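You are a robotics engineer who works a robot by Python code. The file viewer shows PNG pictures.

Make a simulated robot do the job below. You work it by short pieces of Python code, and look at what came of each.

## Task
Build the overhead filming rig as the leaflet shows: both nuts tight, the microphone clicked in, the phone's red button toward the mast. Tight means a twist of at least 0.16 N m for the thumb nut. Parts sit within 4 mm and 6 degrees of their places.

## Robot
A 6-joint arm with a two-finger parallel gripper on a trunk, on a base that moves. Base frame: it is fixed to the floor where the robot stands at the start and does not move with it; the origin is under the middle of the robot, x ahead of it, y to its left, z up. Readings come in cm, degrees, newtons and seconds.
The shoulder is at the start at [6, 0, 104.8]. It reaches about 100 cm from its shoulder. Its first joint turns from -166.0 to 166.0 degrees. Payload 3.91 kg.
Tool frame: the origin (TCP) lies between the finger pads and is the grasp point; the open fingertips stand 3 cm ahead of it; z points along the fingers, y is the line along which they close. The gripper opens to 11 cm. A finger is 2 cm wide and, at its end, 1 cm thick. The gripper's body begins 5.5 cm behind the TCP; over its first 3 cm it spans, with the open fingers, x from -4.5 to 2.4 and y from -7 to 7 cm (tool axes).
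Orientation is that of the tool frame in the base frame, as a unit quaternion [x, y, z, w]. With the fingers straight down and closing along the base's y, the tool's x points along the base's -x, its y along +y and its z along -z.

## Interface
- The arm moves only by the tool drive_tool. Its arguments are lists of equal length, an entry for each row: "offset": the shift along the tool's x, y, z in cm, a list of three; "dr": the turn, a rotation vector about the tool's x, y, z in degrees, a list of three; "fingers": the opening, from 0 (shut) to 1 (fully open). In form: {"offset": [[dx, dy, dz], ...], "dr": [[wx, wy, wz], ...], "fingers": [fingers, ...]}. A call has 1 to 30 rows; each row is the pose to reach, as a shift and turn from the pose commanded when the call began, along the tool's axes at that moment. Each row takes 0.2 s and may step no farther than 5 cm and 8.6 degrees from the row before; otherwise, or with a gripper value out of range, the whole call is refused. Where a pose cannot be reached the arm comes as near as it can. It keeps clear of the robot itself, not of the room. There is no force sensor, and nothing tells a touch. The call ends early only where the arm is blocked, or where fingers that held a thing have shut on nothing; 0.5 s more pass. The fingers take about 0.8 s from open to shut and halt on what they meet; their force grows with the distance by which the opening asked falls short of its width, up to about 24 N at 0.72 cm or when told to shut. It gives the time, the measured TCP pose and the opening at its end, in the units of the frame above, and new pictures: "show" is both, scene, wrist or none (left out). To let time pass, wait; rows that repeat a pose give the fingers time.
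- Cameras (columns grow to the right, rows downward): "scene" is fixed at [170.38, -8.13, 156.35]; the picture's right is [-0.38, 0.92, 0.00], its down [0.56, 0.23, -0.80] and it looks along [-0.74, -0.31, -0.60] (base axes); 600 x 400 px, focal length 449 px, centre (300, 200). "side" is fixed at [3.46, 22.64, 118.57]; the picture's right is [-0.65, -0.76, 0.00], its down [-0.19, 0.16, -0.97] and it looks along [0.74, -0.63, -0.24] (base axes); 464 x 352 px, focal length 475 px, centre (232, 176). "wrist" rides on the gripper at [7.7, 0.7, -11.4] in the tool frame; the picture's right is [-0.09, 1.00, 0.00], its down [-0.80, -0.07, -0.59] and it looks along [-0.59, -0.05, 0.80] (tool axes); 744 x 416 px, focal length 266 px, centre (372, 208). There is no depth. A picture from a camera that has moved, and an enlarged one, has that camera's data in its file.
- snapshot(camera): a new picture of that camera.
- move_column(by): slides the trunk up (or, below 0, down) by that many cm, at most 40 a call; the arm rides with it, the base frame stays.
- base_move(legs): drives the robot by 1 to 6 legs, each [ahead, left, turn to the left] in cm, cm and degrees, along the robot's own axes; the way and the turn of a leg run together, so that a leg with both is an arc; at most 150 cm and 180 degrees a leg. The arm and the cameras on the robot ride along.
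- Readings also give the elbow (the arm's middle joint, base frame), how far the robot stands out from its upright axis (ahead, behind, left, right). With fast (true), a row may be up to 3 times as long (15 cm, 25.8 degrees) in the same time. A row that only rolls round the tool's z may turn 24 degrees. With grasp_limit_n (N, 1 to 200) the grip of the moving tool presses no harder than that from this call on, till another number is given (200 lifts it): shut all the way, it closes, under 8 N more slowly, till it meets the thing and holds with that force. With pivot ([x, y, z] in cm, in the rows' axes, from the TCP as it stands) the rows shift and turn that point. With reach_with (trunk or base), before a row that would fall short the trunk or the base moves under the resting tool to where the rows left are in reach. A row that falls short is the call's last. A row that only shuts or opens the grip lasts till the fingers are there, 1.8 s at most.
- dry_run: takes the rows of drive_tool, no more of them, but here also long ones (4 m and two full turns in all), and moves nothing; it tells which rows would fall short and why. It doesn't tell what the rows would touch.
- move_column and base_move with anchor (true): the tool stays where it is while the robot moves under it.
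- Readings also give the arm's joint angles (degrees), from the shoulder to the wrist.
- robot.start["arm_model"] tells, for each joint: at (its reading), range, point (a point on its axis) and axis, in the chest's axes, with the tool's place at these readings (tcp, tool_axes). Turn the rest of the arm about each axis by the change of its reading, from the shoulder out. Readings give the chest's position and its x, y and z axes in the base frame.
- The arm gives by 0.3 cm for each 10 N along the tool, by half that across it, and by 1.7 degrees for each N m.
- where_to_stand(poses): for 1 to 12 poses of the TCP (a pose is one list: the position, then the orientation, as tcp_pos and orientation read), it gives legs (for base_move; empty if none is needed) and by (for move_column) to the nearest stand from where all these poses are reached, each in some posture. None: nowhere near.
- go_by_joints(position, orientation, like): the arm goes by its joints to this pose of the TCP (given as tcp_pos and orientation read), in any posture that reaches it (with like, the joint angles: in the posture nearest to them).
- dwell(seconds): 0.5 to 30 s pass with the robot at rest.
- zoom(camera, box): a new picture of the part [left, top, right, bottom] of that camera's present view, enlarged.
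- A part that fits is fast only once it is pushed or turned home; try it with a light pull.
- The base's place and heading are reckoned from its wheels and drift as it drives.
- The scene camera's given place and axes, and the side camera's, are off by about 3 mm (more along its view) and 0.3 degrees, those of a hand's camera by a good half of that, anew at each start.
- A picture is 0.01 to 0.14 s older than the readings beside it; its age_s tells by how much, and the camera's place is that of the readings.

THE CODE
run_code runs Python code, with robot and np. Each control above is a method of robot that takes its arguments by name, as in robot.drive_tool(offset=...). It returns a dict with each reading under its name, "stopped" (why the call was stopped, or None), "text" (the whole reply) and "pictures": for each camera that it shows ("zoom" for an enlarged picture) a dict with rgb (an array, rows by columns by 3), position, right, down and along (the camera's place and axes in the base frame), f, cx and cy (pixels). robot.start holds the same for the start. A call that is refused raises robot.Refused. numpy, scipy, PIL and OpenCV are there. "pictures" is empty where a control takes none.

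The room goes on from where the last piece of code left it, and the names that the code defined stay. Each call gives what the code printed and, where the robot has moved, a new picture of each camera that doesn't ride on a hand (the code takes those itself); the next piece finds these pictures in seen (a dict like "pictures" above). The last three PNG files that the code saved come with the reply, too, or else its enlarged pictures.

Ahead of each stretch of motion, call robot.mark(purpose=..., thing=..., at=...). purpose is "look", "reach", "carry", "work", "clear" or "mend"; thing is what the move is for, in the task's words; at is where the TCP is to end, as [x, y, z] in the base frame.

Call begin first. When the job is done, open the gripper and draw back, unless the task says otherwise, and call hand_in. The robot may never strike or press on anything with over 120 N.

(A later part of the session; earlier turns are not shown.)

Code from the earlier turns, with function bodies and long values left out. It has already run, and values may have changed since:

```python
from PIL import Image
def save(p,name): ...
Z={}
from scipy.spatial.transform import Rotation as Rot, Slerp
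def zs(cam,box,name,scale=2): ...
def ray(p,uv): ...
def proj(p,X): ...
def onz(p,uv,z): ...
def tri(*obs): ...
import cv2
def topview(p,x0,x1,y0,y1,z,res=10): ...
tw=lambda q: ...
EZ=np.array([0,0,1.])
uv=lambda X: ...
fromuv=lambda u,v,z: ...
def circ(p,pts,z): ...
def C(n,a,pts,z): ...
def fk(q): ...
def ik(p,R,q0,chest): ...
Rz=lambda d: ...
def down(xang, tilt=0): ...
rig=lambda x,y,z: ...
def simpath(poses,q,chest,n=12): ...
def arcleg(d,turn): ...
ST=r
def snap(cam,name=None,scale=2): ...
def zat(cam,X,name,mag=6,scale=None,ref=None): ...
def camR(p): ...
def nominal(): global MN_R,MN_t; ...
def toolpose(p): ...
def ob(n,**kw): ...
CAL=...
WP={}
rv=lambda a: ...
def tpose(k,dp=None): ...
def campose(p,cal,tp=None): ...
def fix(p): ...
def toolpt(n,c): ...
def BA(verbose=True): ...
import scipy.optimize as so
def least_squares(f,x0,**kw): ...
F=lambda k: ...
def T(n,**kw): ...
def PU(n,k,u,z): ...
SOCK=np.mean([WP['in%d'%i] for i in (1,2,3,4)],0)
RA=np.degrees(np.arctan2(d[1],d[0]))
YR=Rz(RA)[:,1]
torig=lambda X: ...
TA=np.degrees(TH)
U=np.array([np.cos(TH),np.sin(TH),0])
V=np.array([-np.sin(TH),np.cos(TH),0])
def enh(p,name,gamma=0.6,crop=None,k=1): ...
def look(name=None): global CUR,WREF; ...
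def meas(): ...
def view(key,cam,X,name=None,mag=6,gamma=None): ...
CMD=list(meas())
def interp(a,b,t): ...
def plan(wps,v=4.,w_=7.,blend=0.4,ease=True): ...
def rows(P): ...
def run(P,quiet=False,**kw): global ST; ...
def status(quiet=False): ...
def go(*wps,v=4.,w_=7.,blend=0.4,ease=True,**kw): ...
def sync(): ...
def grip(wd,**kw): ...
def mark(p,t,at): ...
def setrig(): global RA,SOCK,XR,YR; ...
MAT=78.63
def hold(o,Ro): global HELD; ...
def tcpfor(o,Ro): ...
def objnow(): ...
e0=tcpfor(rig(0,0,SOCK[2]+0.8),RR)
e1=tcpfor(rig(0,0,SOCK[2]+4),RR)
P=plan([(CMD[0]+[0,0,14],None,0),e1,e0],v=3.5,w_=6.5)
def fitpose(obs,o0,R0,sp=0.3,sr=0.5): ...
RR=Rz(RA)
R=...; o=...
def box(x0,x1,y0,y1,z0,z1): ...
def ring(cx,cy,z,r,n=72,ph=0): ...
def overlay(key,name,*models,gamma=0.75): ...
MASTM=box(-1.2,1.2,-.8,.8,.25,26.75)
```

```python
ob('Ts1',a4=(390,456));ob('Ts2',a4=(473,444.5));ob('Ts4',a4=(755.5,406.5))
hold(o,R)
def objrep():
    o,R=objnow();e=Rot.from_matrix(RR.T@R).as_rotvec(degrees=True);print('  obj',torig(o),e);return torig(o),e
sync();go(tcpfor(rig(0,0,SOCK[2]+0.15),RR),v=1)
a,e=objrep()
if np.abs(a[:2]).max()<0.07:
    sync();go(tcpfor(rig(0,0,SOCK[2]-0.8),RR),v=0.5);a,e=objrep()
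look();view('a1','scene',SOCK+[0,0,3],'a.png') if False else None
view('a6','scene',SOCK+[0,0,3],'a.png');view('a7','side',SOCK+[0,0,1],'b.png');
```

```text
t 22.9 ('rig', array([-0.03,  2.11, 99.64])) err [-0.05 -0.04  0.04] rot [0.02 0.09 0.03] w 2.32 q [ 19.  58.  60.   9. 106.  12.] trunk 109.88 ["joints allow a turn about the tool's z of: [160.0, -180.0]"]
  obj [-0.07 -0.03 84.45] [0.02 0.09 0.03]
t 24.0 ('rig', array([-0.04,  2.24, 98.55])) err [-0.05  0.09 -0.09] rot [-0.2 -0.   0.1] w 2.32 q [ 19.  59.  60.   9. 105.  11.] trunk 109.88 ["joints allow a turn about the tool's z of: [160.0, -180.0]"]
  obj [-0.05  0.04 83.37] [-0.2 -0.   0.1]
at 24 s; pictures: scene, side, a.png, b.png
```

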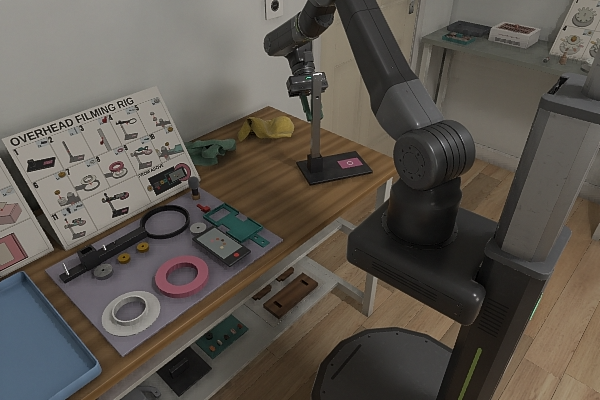

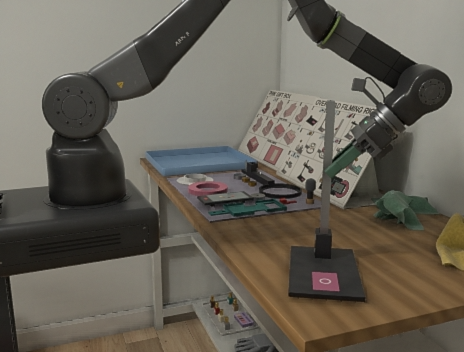

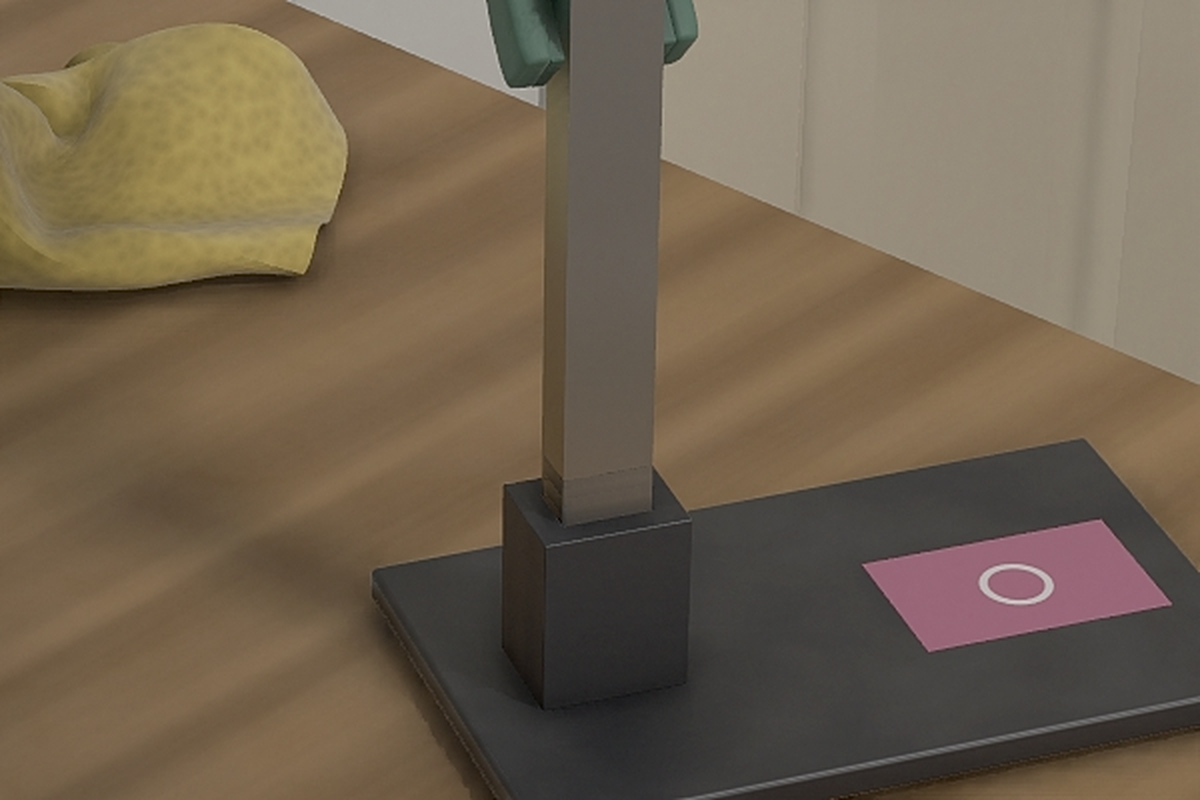

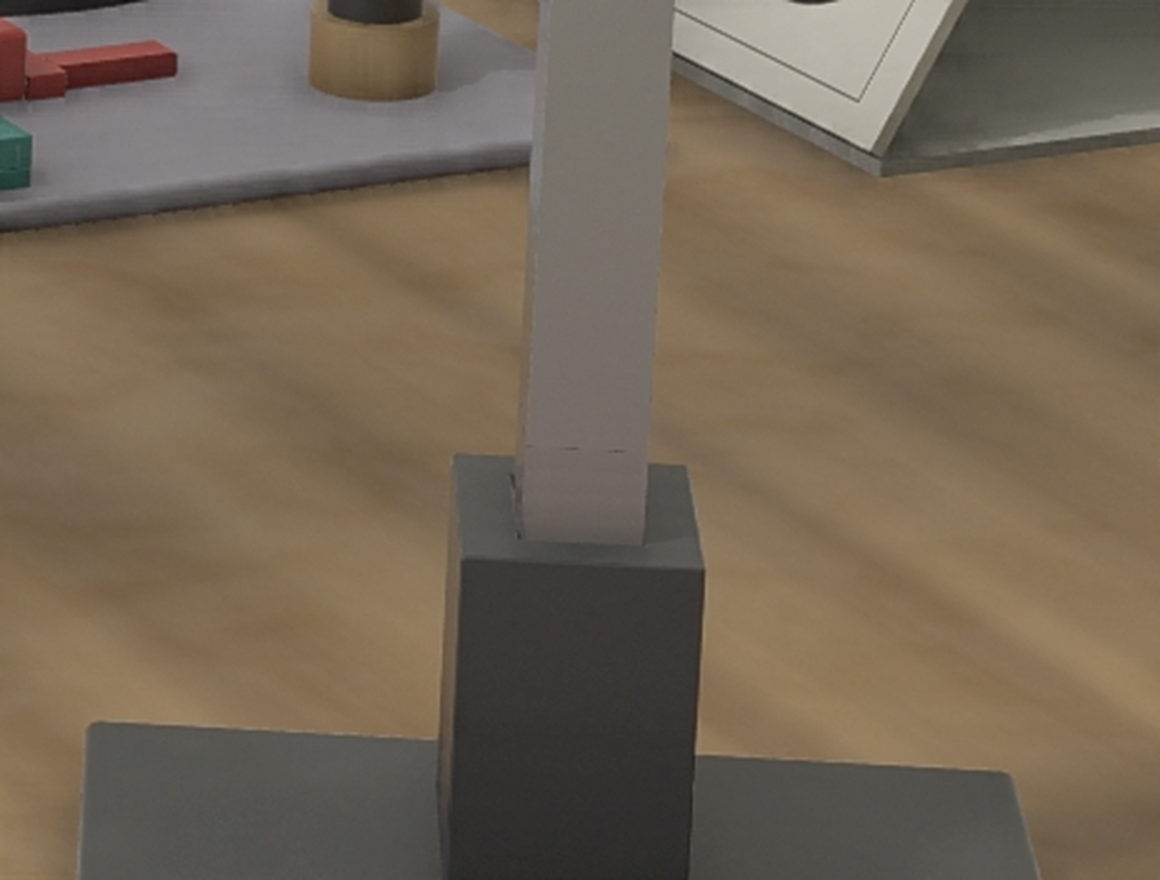

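```python
sync();go(tcpfor(rig(0,0,79.15),RR),v=0.8);a,e=objrep()
look();view('a8','scene',SOCK+[0,0,3],'a.png');view('a9','side',rig(0,0,102))
overlay('a9','b.png',(MASTM,*objnow()))
```

```text
t 25.8 ('rig', array([ 0.02,  2.16, 94.39])) err [0.   0.01 0.05] rot [-0.12  0.06  0.06] w 2.32 q [ 19.  63.  60.   9. 101.  11.] trunk 109.88 ["joints allow a turn about the tool's z of: [160.0, -180.0]"]
  obj [-0.01 -0.02 79.2 ] [-0.12  0.06  0.06]
at 26 s; pictures: scene, side, a.png, b.png
```

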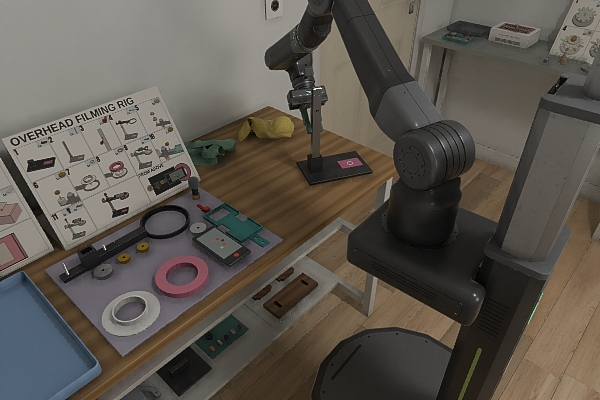

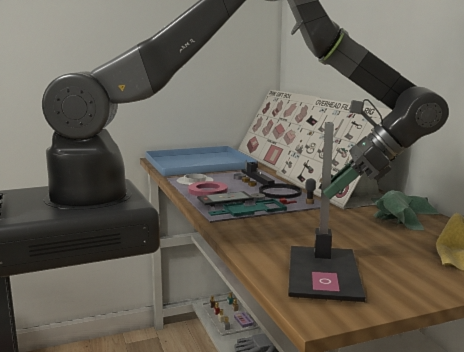

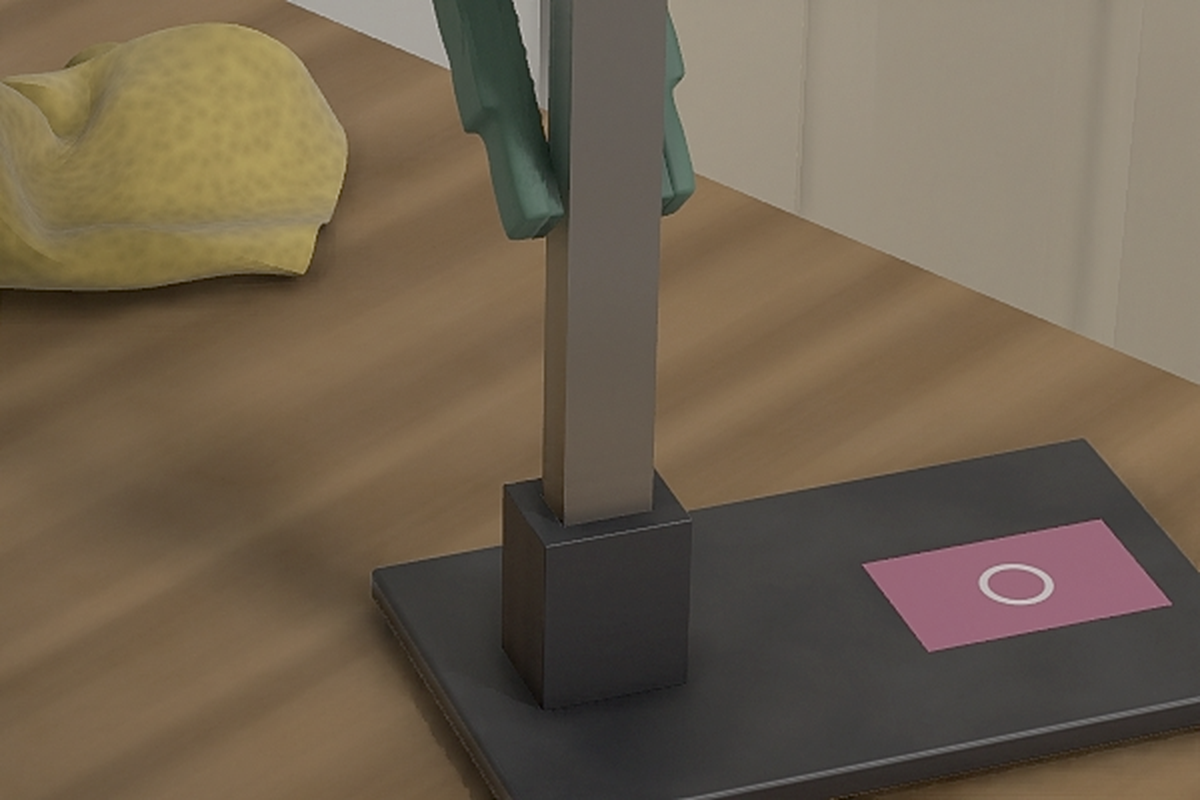

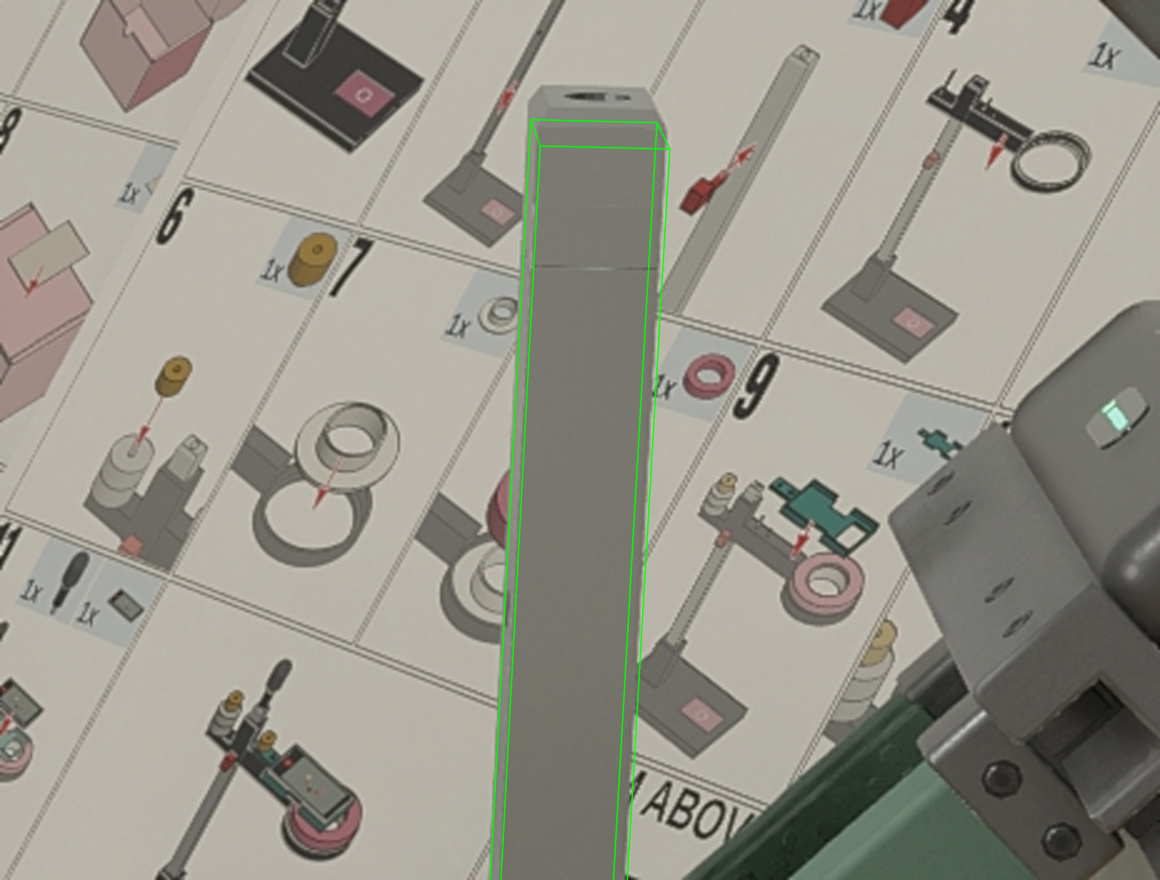

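```python
enh(WREF,'a.png',0.75)
t,R=tpose(CUR)
for n in ('Ts1','Ts2','Ts3','Ts4'): print(n,proj(F('a9'),t+R@toolpt(n,CAL['tool'])), proj(F('a5'),tpose('p4')[0]+tpose('p4')[1]@toolpt(n,CAL['tool'])))
X=onz(F('s3'),(319,156),MAT+1.6);print(uv(X))
view('b1','scene',X,None);view('b2','side',X,None)
enh(Z['b1'],'b.png',0.7,(440,300,740,500),4);enh(Z['b2'],'c.png',0.7,(500,360,830,580),4)
```

```text
Ts1 [938.98 492.35] [677.08 506.64]
Ts2 [955.09 521.94] [693.26 526.91]
Ts3 [997.32 599.47] [735.72 580.07]
Ts4 [1016.04  633.84] [754.56 603.67]
[109.67 -33.85  80.23]
at 26 s; pictures: a.png, b.png, c.png
```

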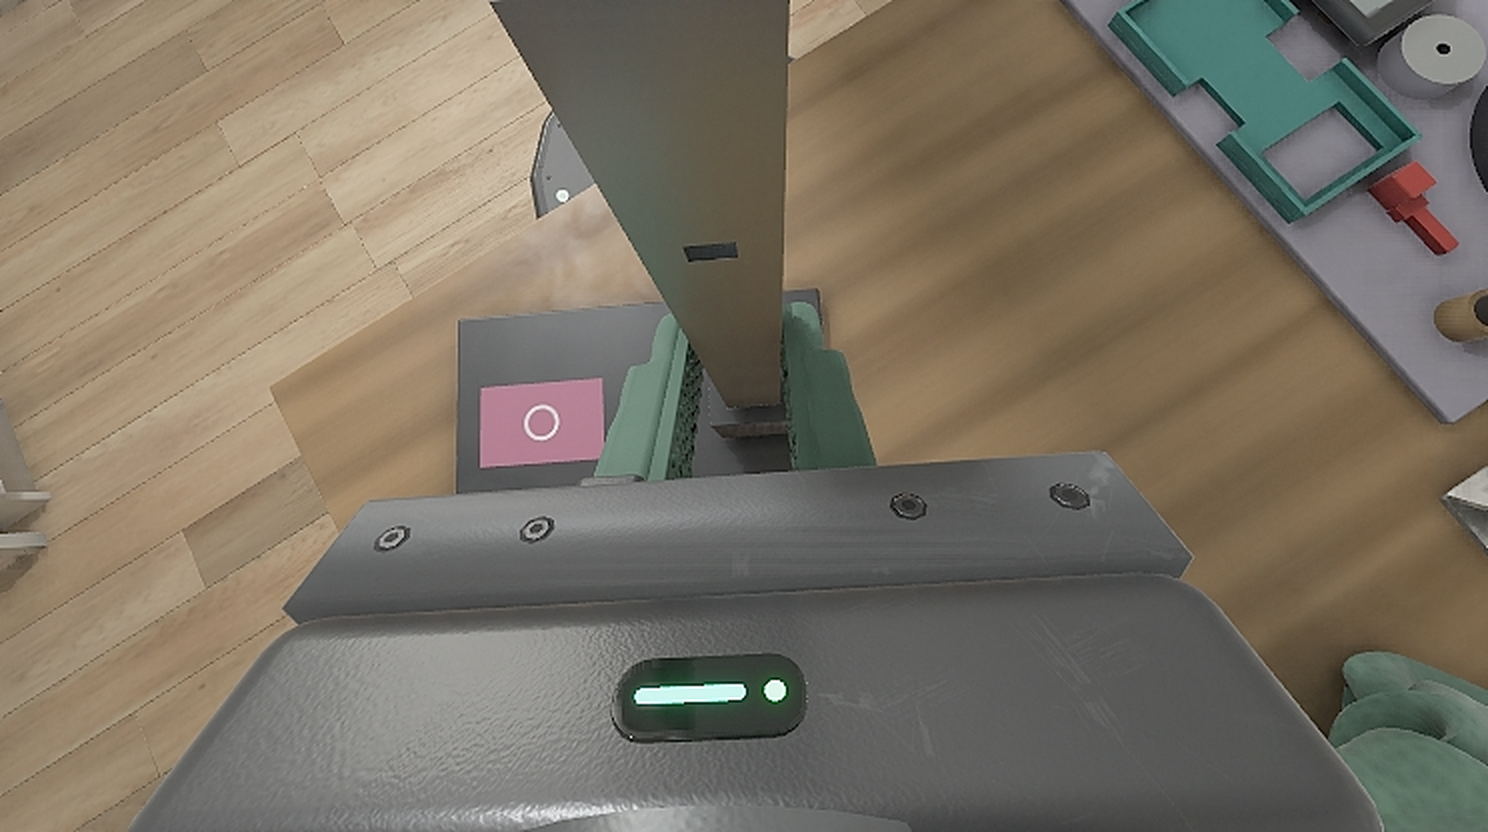

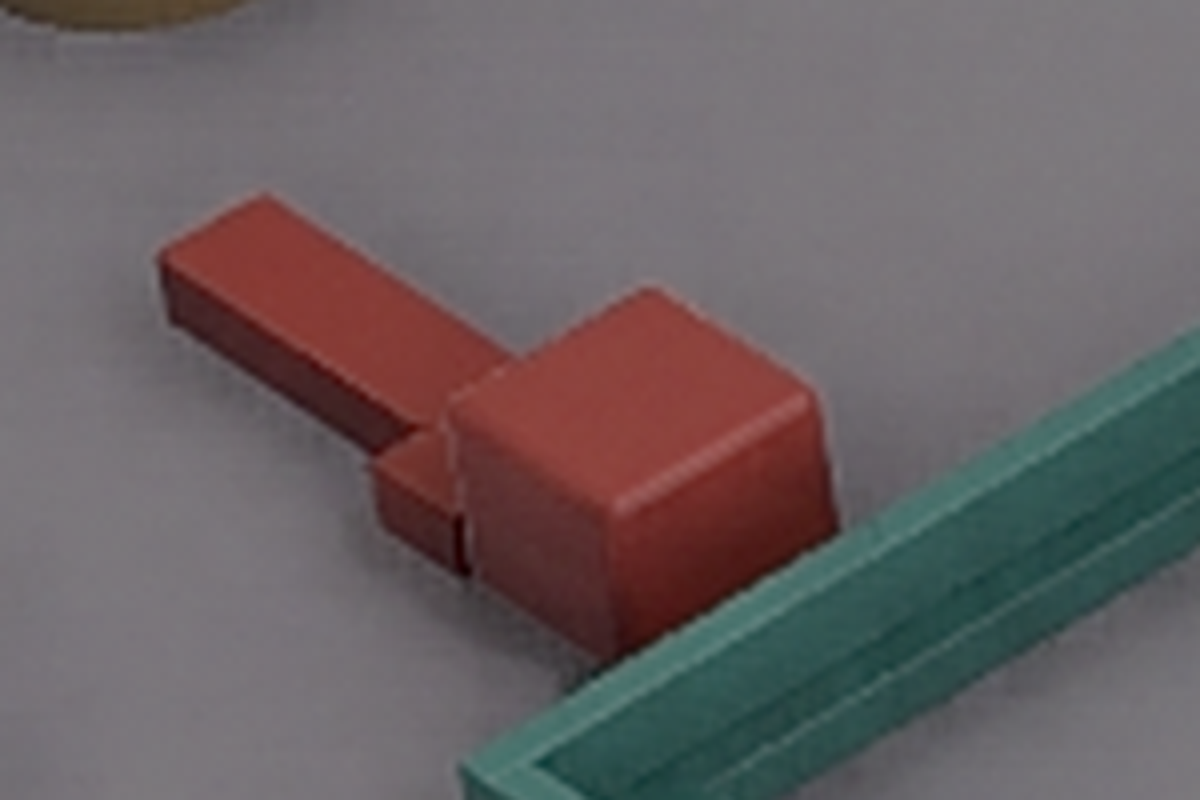

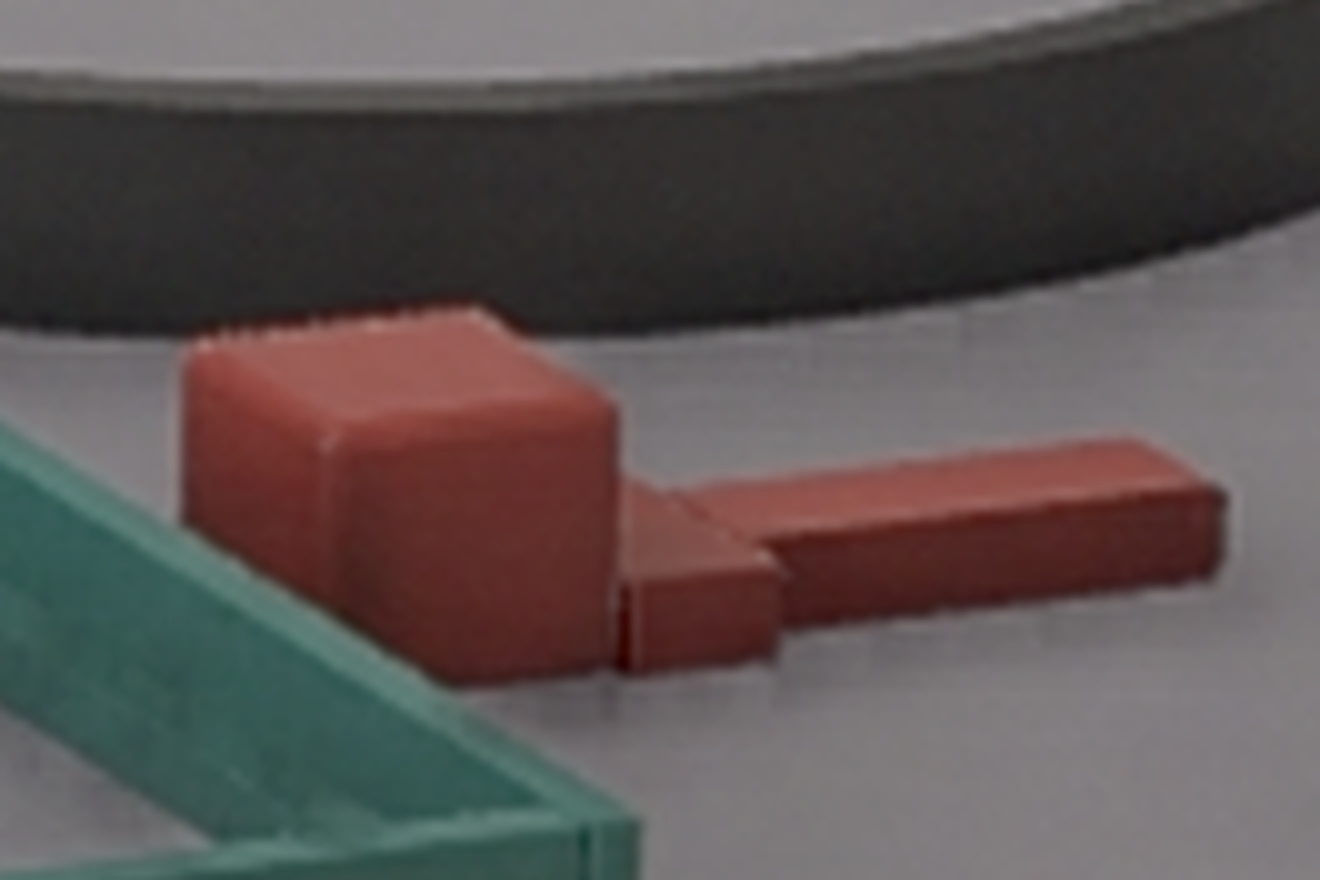

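```python
mark('work','mast',CMD[0]-[0,0,.3])
go((CMD[0]-[0,0,.3],),v=0.3)
look();view('a10','side',rig(0,0,102))
def shift(k1,k2,box_):
    s=Z[k1]['sc'];x0,y0,x1,y1=[int(b/s) for b in box_]
    g=lambda k: cv2.GaussianBlur(cv2.cvtColor(Z[k]['rgb'],cv2.COLOR_RGB2GRAY).astype(np.float32),(0,0),0.8)
    a,b=g(k1),g(k2);m=cv2.matchTemplate(b,a[y0:y1,x0:x1],cv2.TM_CCOEFF_NORMED);_,c,_,(x,y)=cv2.minMaxLoc(m)
    sub=lambda l,c_,r: 0.5*(l-r)/(l-2*c_+r)
    dx=x+sub(m[y,x-1],m[y,x],m[y,x+1])-x0-(Z[k2]['cx']-Z[k1]['cx']);dy=y+sub(m[y-1,x],m[y,x],m[y+1,x])-y0-(Z[k2]['cy']-Z[k1]['cy'])
    return np.array([dx*s,dy*s]),round(c,2)
print('mast',shift('a9','a10',(540,88,655,112)),'hand',shift('a9','a10',(975,750,1090,865)))
c1=lambda x,y:(440+x/4,300+y/4);c2=lambda x,y:(500+x/4,360+y/4)
T('tipL',b1=c1(266,190),b2=c2(1228,488));T('tipR',b1=c1(157,255),b2=c2(1135,433))
T('head',b1=c1(812,387),b2=c2(330,428));T('head',b1=c1(652,281),b2=c2(620,397));T('head',b1=c1(607,507),b2=c2(183,338));T('head',b1=c1(448,398),b2=c2(480,303))
view('b3','wrist',fromuv(109.67,-35.3,79.2),'a.png');
```

```text
t 26.5 ('rig', array([-0.06,  2.23, 94.33])) err [-0.08  0.08  0.3 ] rot [-0.16  0.46  0.02] w 2.32 q [ 19.  63.  60.   9. 101.  10.] trunk 109.89 ["joints allow a turn about the tool's z of: [160.0, -180.0]"]
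Traceback (most recent call last):
  File "code29", line 12, in <module>
    print('mast',shift('a9','a10',(540,88,655,112)),'hand',shift('a9','a10',(975,750,1090,865)))
                                                           ~~~~~^^^^^^^^^^^^^^^^^^^^^^^^^^^^^^^
  File "code29", line 10, in shift
    dx=x+sub(m[y,x-1],m[y,x],m[y,x+1])-x0-(Z[k2]['cx']-Z[k1]['cx']);dy=y+sub(m[y-1,x],m[y,x],m[y+1,x])-y0-(Z[k2]['cy']-Z[k1]['cy'])
                                                                                             ~^^^^^^^
IndexError: index 307 is out of bounds for axis 0 with size 307
at 27 s; pictures: scene, side, 100_zoom.png
```

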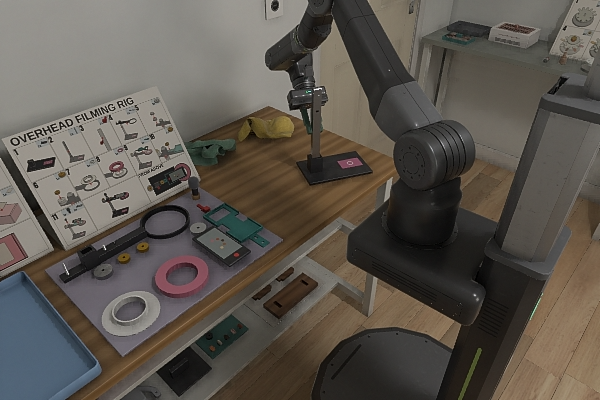

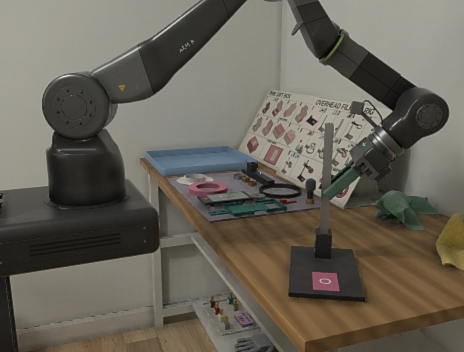

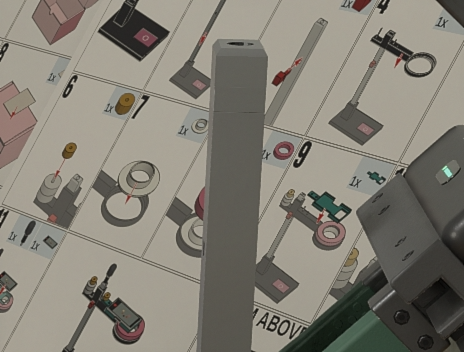

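```python
print('mast',shift('a9','a10',(540,88,655,112)),'hand',shift('a9','a10',(975,750,1030,810)))
c1=lambda x,y:(440+x/4,300+y/4);c2=lambda x,y:(500+x/4,360+y/4)
T('tipL',b1=c1(266,190),b2=c2(1228,488));T('tipR',b1=c1(157,255),b2=c2(1135,433))
T('head',b1=c1(812,387),b2=c2(330,428));T('head',b1=c1(652,281),b2=c2(620,397));T('head',b1=c1(607,507),b2=c2(183,338));T('head',b1=c1(448,398),b2=c2(480,303))
view('b3','wrist',fromuv(109.67,-35.3,79.2),'a.png');overlay('a10','b.png',(MASTM,*objnow()));objrep()
view('a11','scene',SOCK+[0,0,3],'c.png');print(shift('a8','a11',(960,550,1070,620)),shift('a8','a11',(490,525,700,560)))
```

```text
mast (array([ 3.67, 12.61], dtype=float32), 0.98) hand (array([ 2.36, 13.71], dtype=float32), 0.97)
tipL xyz [ 88.8  -73.99  79.11] uv [109.05 -38.32  79.11] rig [-37.01  -5.42  79.11] [0. 0.]
tipR xyz [ 89.6  -74.24  79.14] uv [109.88 -38.27  79.14] rig [-37.71  -5.87  79.14] [0.01 0.01]
head xyz [ 90.24 -69.32  80.02] uv [108.76 -33.44  80.02] rig [-34.38  -9.54  80.02] [0. 0.]
head xyz [ 89.7  -70.71  80.01] uv [108.74 -34.93  80.01] rig [-35.09  -8.23  80.01] [0. 0.]
head xyz [ 91.64 -69.84  80.02] uv [110.26 -33.44  80.02] rig [-35.68 -10.28  80.02] [0. 0.]
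head xyz [ 91.07 -71.24  80.02] uv [110.22 -34.95  80.02] rig [-36.39  -8.94  80.02] [0.03 0.03]
  obj [-0.2   0.04 79.15] [-0.16  0.46  0.02]
(array([-0., -0.], dtype=float32), 1.0) (array([-0.04,  0.01], dtype=float32), 1.0)
at 27 s; pictures: a.png, b.png, c.png
```

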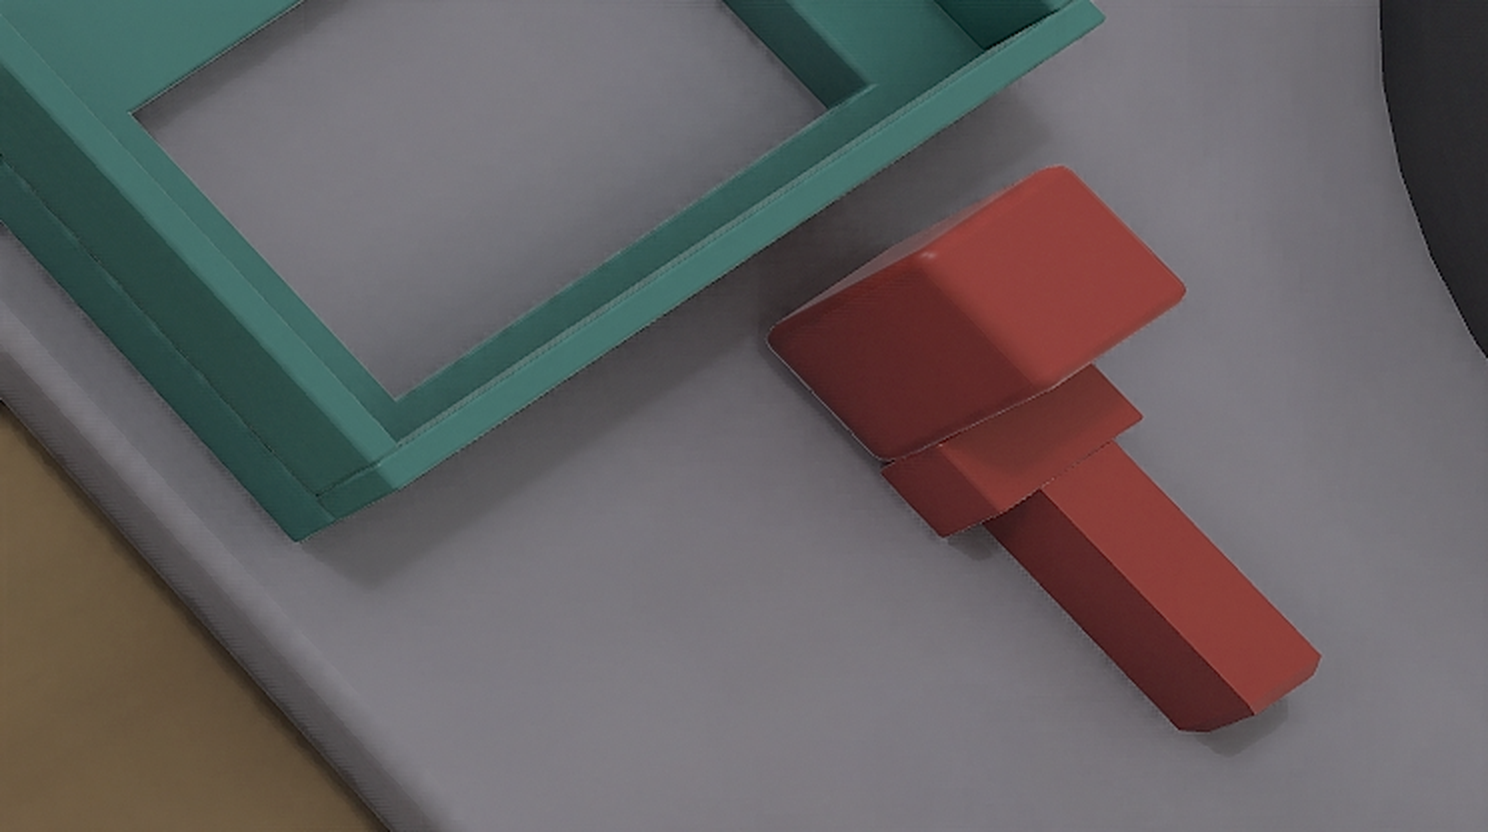

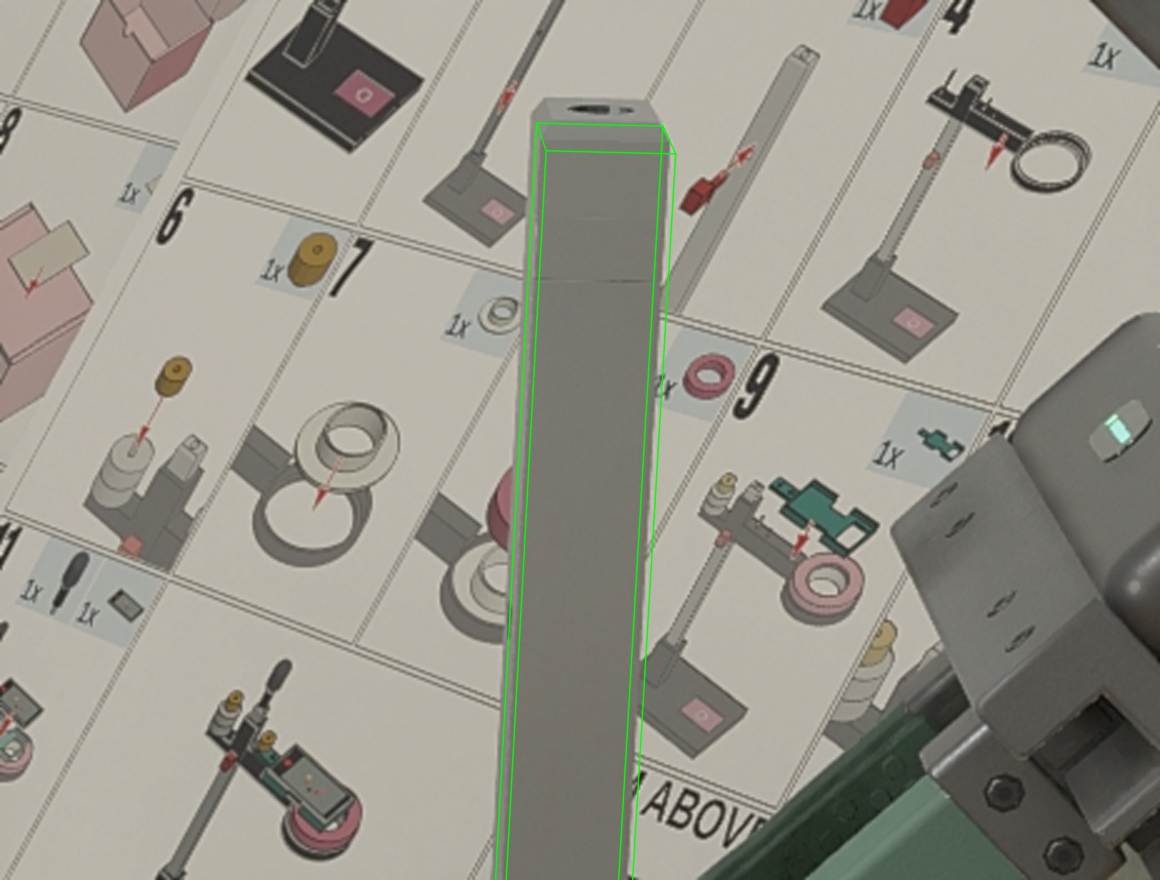

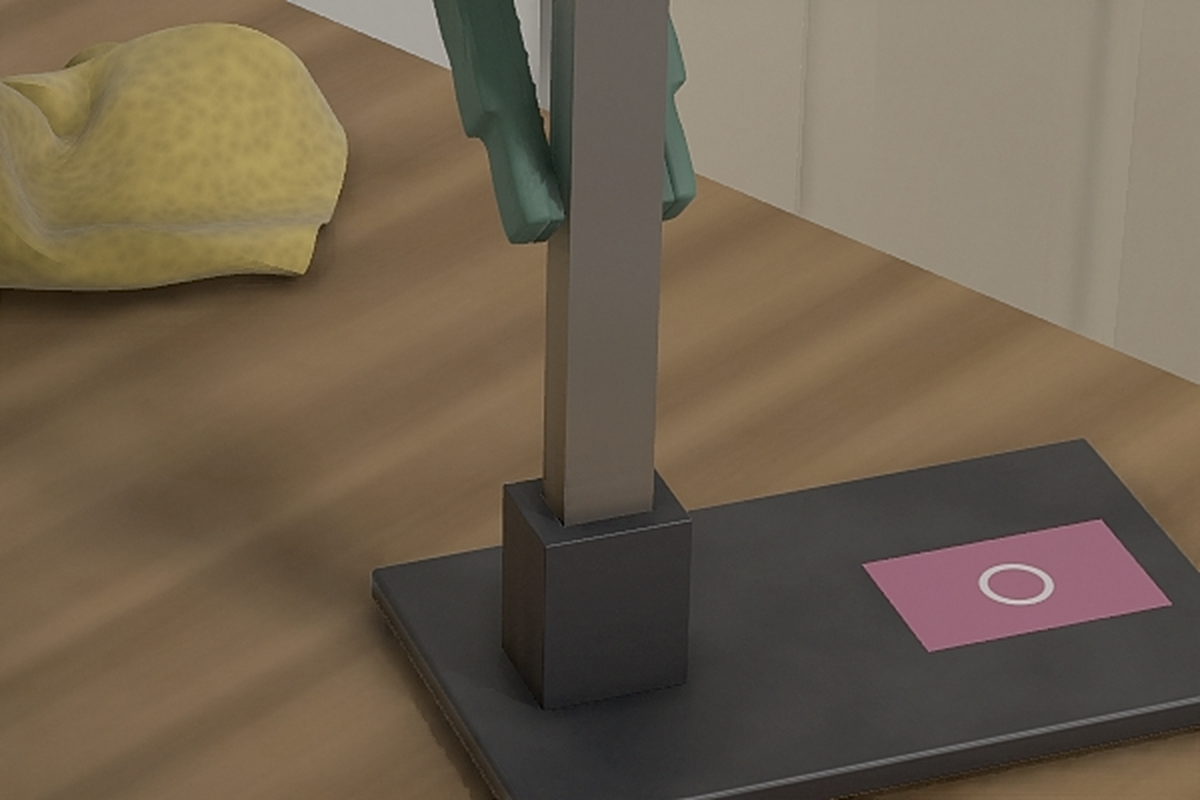

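```python
import inspect
for q in [(666,67),(716,62),(719,87),(672,93)]: PU('hole','m0',q,80.23)
Rp=down(TA+90)
Gp=fromuv(109.49,-34.15,MAT+0.15+3)
Rn=CMD[1].copy();A_=(CMD[0],Rn,0);B_=(Gp,Rp,0)
mark('clear','mast',rig(-8,5.5,95))
run([(CMD[0]+[0,0,.25],Rn,4.2)])
mark('reach','pin',Gp)
go((rig(0,5.5,95),Rn,4.2),(rig(-9,5.5,96),interp(A_,B_,0.25)[1],4.2),(Gp+[0,0,9],Rp,3.0),(Gp+[0,0,2.5],Rp,3.0))
look('a.png');view('b4','wrist',fromuv(109.5,-35.7,79.4),'b.png',mag=5);view('b5','scene',rig(0,0,102),'c.png');view('b6','side',rig(0,0,102));
```

```text
hole uv [127.44 -29.69  80.23] rig [-48.87 -21.92  80.23]
hole uv [127.45 -28.84  80.23] rig [-48.46 -22.67  80.23]
hole uv [128.01 -28.85  80.23] rig [-48.95 -22.94  80.23]
hole uv [128.04 -29.7   80.23] rig [-49.39 -22.2   80.23]
t 27.3 ('rig', array([ 0.03,  2.12, 94.49])) err [ 0.01 -0.03  0.21] rot [ 0.04 -0.27 -0.02] w 4.26 q [ 19.  63.  60.   9. 101.  11.] trunk 109.87 ["joints allow a turn about the tool's z of: [160.0, -180.0]"]
t 31.2 ('uv', array([109.49, -34.2 ,  84.46])) err [-0.   -0.05  0.18] rot [ 0.02  0.17 -0.06] w 2.96 q [-24.  61.  76.  -0.  43.  27.] trunk 109.7 ["joints allow a turn about the tool's z of: [140.0, -200.0]"]
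at 31 s; pictures: scene, side, a.png, b.png, c.png
```

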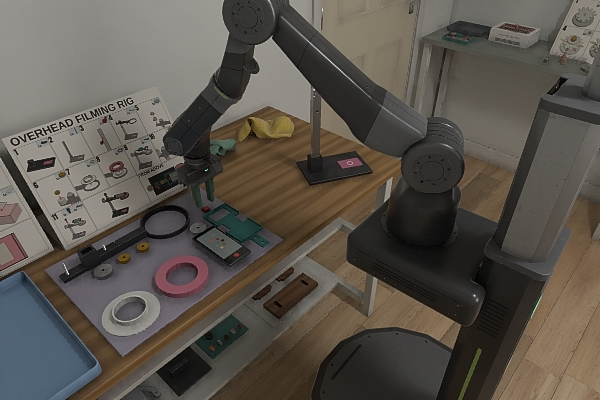

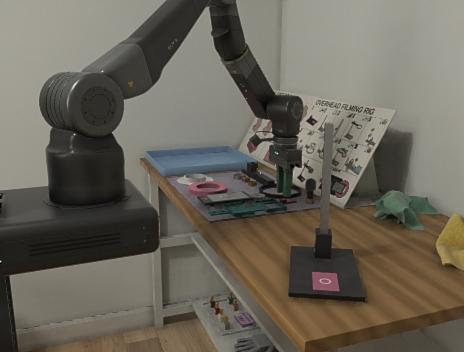

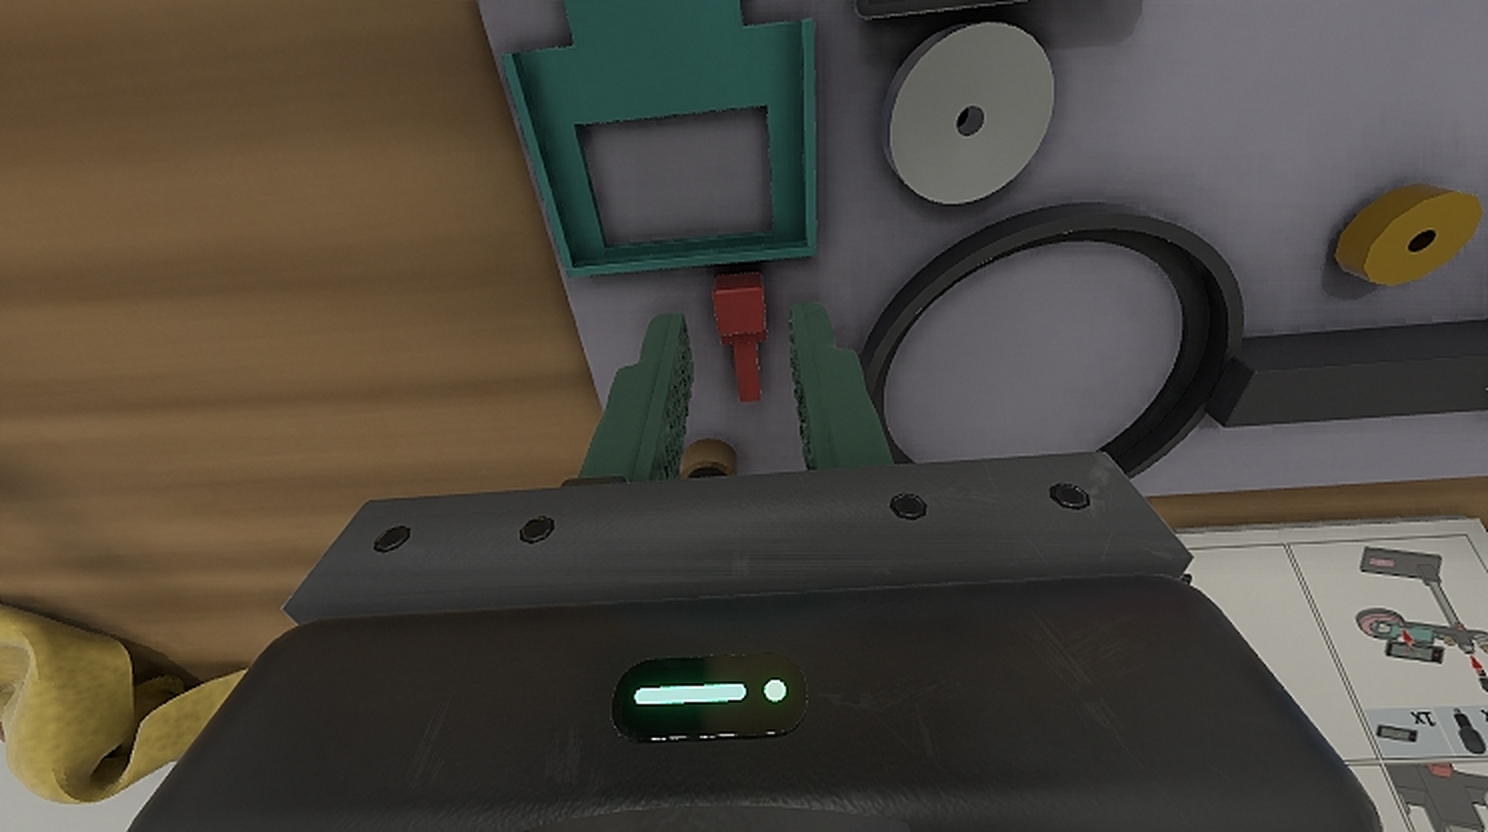

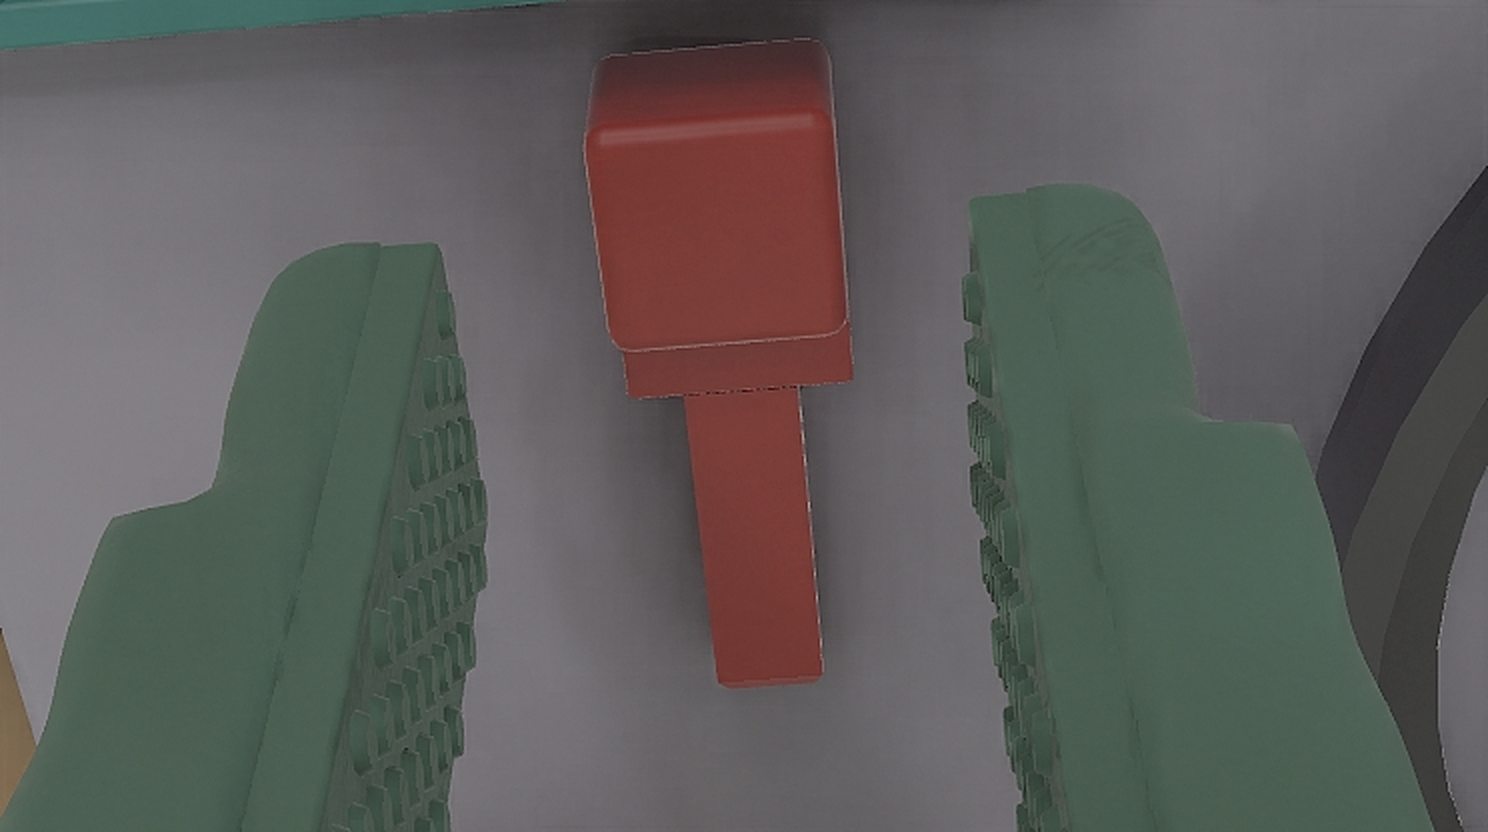

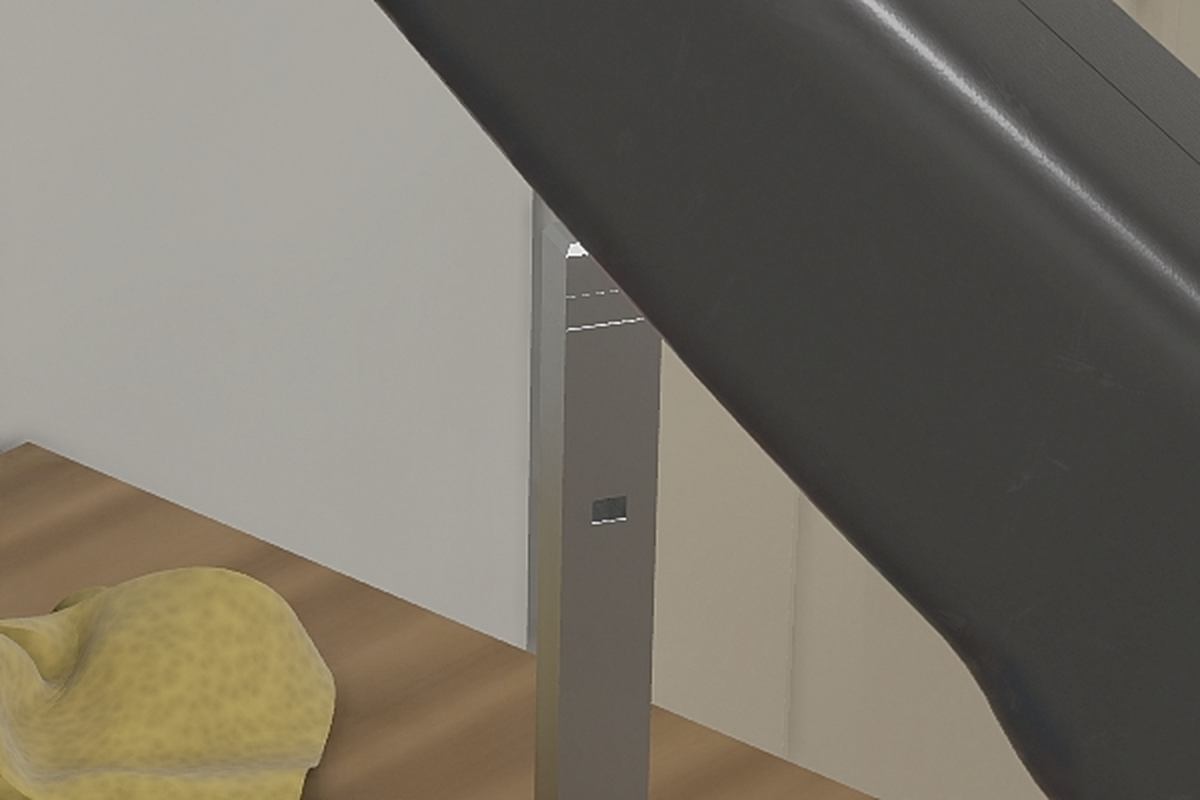

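```python
Z['b7']=WREF
ob('w2',b7=(970.5,120.5));ob('n2',b7=(1421.5,240))
# looser prior on each reading
co=BA.__code__
def patch(code):
    return code.replace(co_consts=tuple(patch(c) if hasattr(c,'co_consts') else ({.03:.06,.05:.08}.get(c,c) if isinstance(c,float) and code.co_name=='res' else c) for c in code.co_consts))
BA.__code__=patch(co)
BA();setrig();RR=Rz(RA);MAT=WP['masthole'][2]-1.6;print(MAT,WP['w2'][2]-1.2)
for q in [(628,398),(854,380),(717,682),(823,675),(686,395),(800,387)]: PU('pin','b4',q,MAT+.5)
print(uv(tpose(CUR)[0]),uv(CMD[0]))
```

```text
rms 0.5570458270169045 [('scr1', 'd2', [-2.6, 0.6]), ('sl1', 'd3', [4.0, 0.7])]
odo [1.361, -0.286, -1.322] [0.33 0.26 0.15]
scene [-0.074, -0.081, -0.174, 0.037, -0.291, -0.102, 0.0] [0.28 0.21 0.32 0.06 0.12 0.1  0.  ]
side [-0.061, -0.003, -0.14, -0.091, 0.12, -0.121, -0.001] [0.28 0.12 0.37 0.04 0.14 0.06 0.  ]
wrist [0.166, 0.004, -0.003, -0.119, -0.063, 0.085, -0.0] [0.01 0.02 0.03 0.07 0.04 0.04 0.  ]
tool [2.337, 4.598, 2.524, -6.437, 5.611, 0.975, 3.004, 0.003] [0.01 0.01 0.01 0.03 0.01 0.01 0.03 0.  ]
{'p0': [-0.0, 0.0, 0.0, 0.0, -0.0, 0.0], 'p1': [-0.02, 0.04, -0.01, -0.0, 0.01, 0.01], 'p2': [0.03, 0.06, 0.03, 0.03, -0.02, -0.02], 'p3': [0.0, -0.0, 0.0, -0.0, 0.0, 0.0], 'p4': [0.02, -0.02, -0.04, 0.05, 0.02, -0.01], 'p5': [-0.0, -0.0, 0.0, 0.0, 0.0, 0.0], 'p6': [0.0, -0.0, -0.0, -0.0, 0.0, -0.0], 'p7': [-0.0, -0.0, -0.0, 0.0, -0.0, 0.0], 'p8': [-0.04, -0.09, 0.02, -0.01, -0.0, -0.02]}
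[ 60.7  -49.3   84.26] 130.4197572635169 79.29870498134525
78.65295536280209 78.65243936551947
pin uv [108.67 -35.72  79.15] rig [-35.42  -7.48  79.15]
pin uv [110.28 -35.72  79.15] rig [-36.83  -8.26  79.15]
pin uv [109.07 -38.23  79.15] rig [-36.98  -5.48  79.15]
pin uv [109.88 -38.24  79.15] rig [-37.7   -5.87  79.15]
pin uv [109.09 -35.74  79.15] rig [-35.79  -7.66  79.15]
pin uv [109.9  -35.75  79.15] rig [-36.5   -8.05  79.15]
[109.48 -34.29  84.48] [109.49 -34.15  84.28]
at 31 s; pictures: none, as the robot has not moved
```

```python
def onplane(p,u,X0,n):
    o,d=ray(p,u);return o+d*((X0-o)@n)/(d@n)
H=onplane(F('b5'),(609.5,510),rig(0,-.8,0),YR);print(torig(H))
CMD[0],CMD[1]=tpose(CUR)
Gp=fromuv(109.48,-34.15,MAT+0.15+3)
go((Gp,Rp,2.6),v=1.5);grip(0)
assert 1.3<ST['width']<1.7
def holdc(o,Ro):
    global HELD
    t,R=CMD;HELD=(R.T@(o-t),R.T@Ro)
holdc(fromuv(109.48,-35.73,MAT+.25),np.c_[-U,-V,EZ])
hz=H[2]
mark('carry','pin',tcpfor(rig(0,-.8,hz),RR)[0])
go((CMD[0]+[0,0,12],),tcpfor(rig(0,-7.5,hz),RR),tcpfor(rig(0,-3.95,hz),RR))
look();view('c1','scene',rig(0,-2,hz),'a.png');view('c2','side',rig(0,-2,hz+2.5),'b.png');view('c3','wrist',rig(0,-2.2,hz),'c.png',mag=5);
```

```text
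[ 0.   -0.8  99.54]
t 32.3 ('uv', array([109.47, -34.06,  81.77])) err [-0.01  0.09 -0.03] rot [ 0.04  0.31 -0.09] w 2.63 q [-24.  64.  76.  -0.  40.  27.] trunk 109.7 ["joints allow a turn about the tool's z of: [140.0, -200.0]"]
t 33.1 ('uv', array([109.59, -33.95,  81.74])) err [ 0.11  0.2  -0.07] rot [-0.2  -0.08 -0.07] w 1.5 q [-24.  64.  76.  -0.  40.  27.] trunk 109.7 ["joints allow a turn about the tool's z of: [140.0, -200.0]"]
t 37.3 ('rig', array([  0.06,  -6.01, 102.09])) err [ 0.06 -0.48 -0.35] rot [-0.04 -0.02  0.16] w 1.5 q [ 12.  29. 102.   0.  50.  19.] trunk 109.81 ["joints allow a turn about the tool's z of: [150.0, -190.0]"]
at 37 s; pictures: scene, side, a.png, b.png, c.png
```

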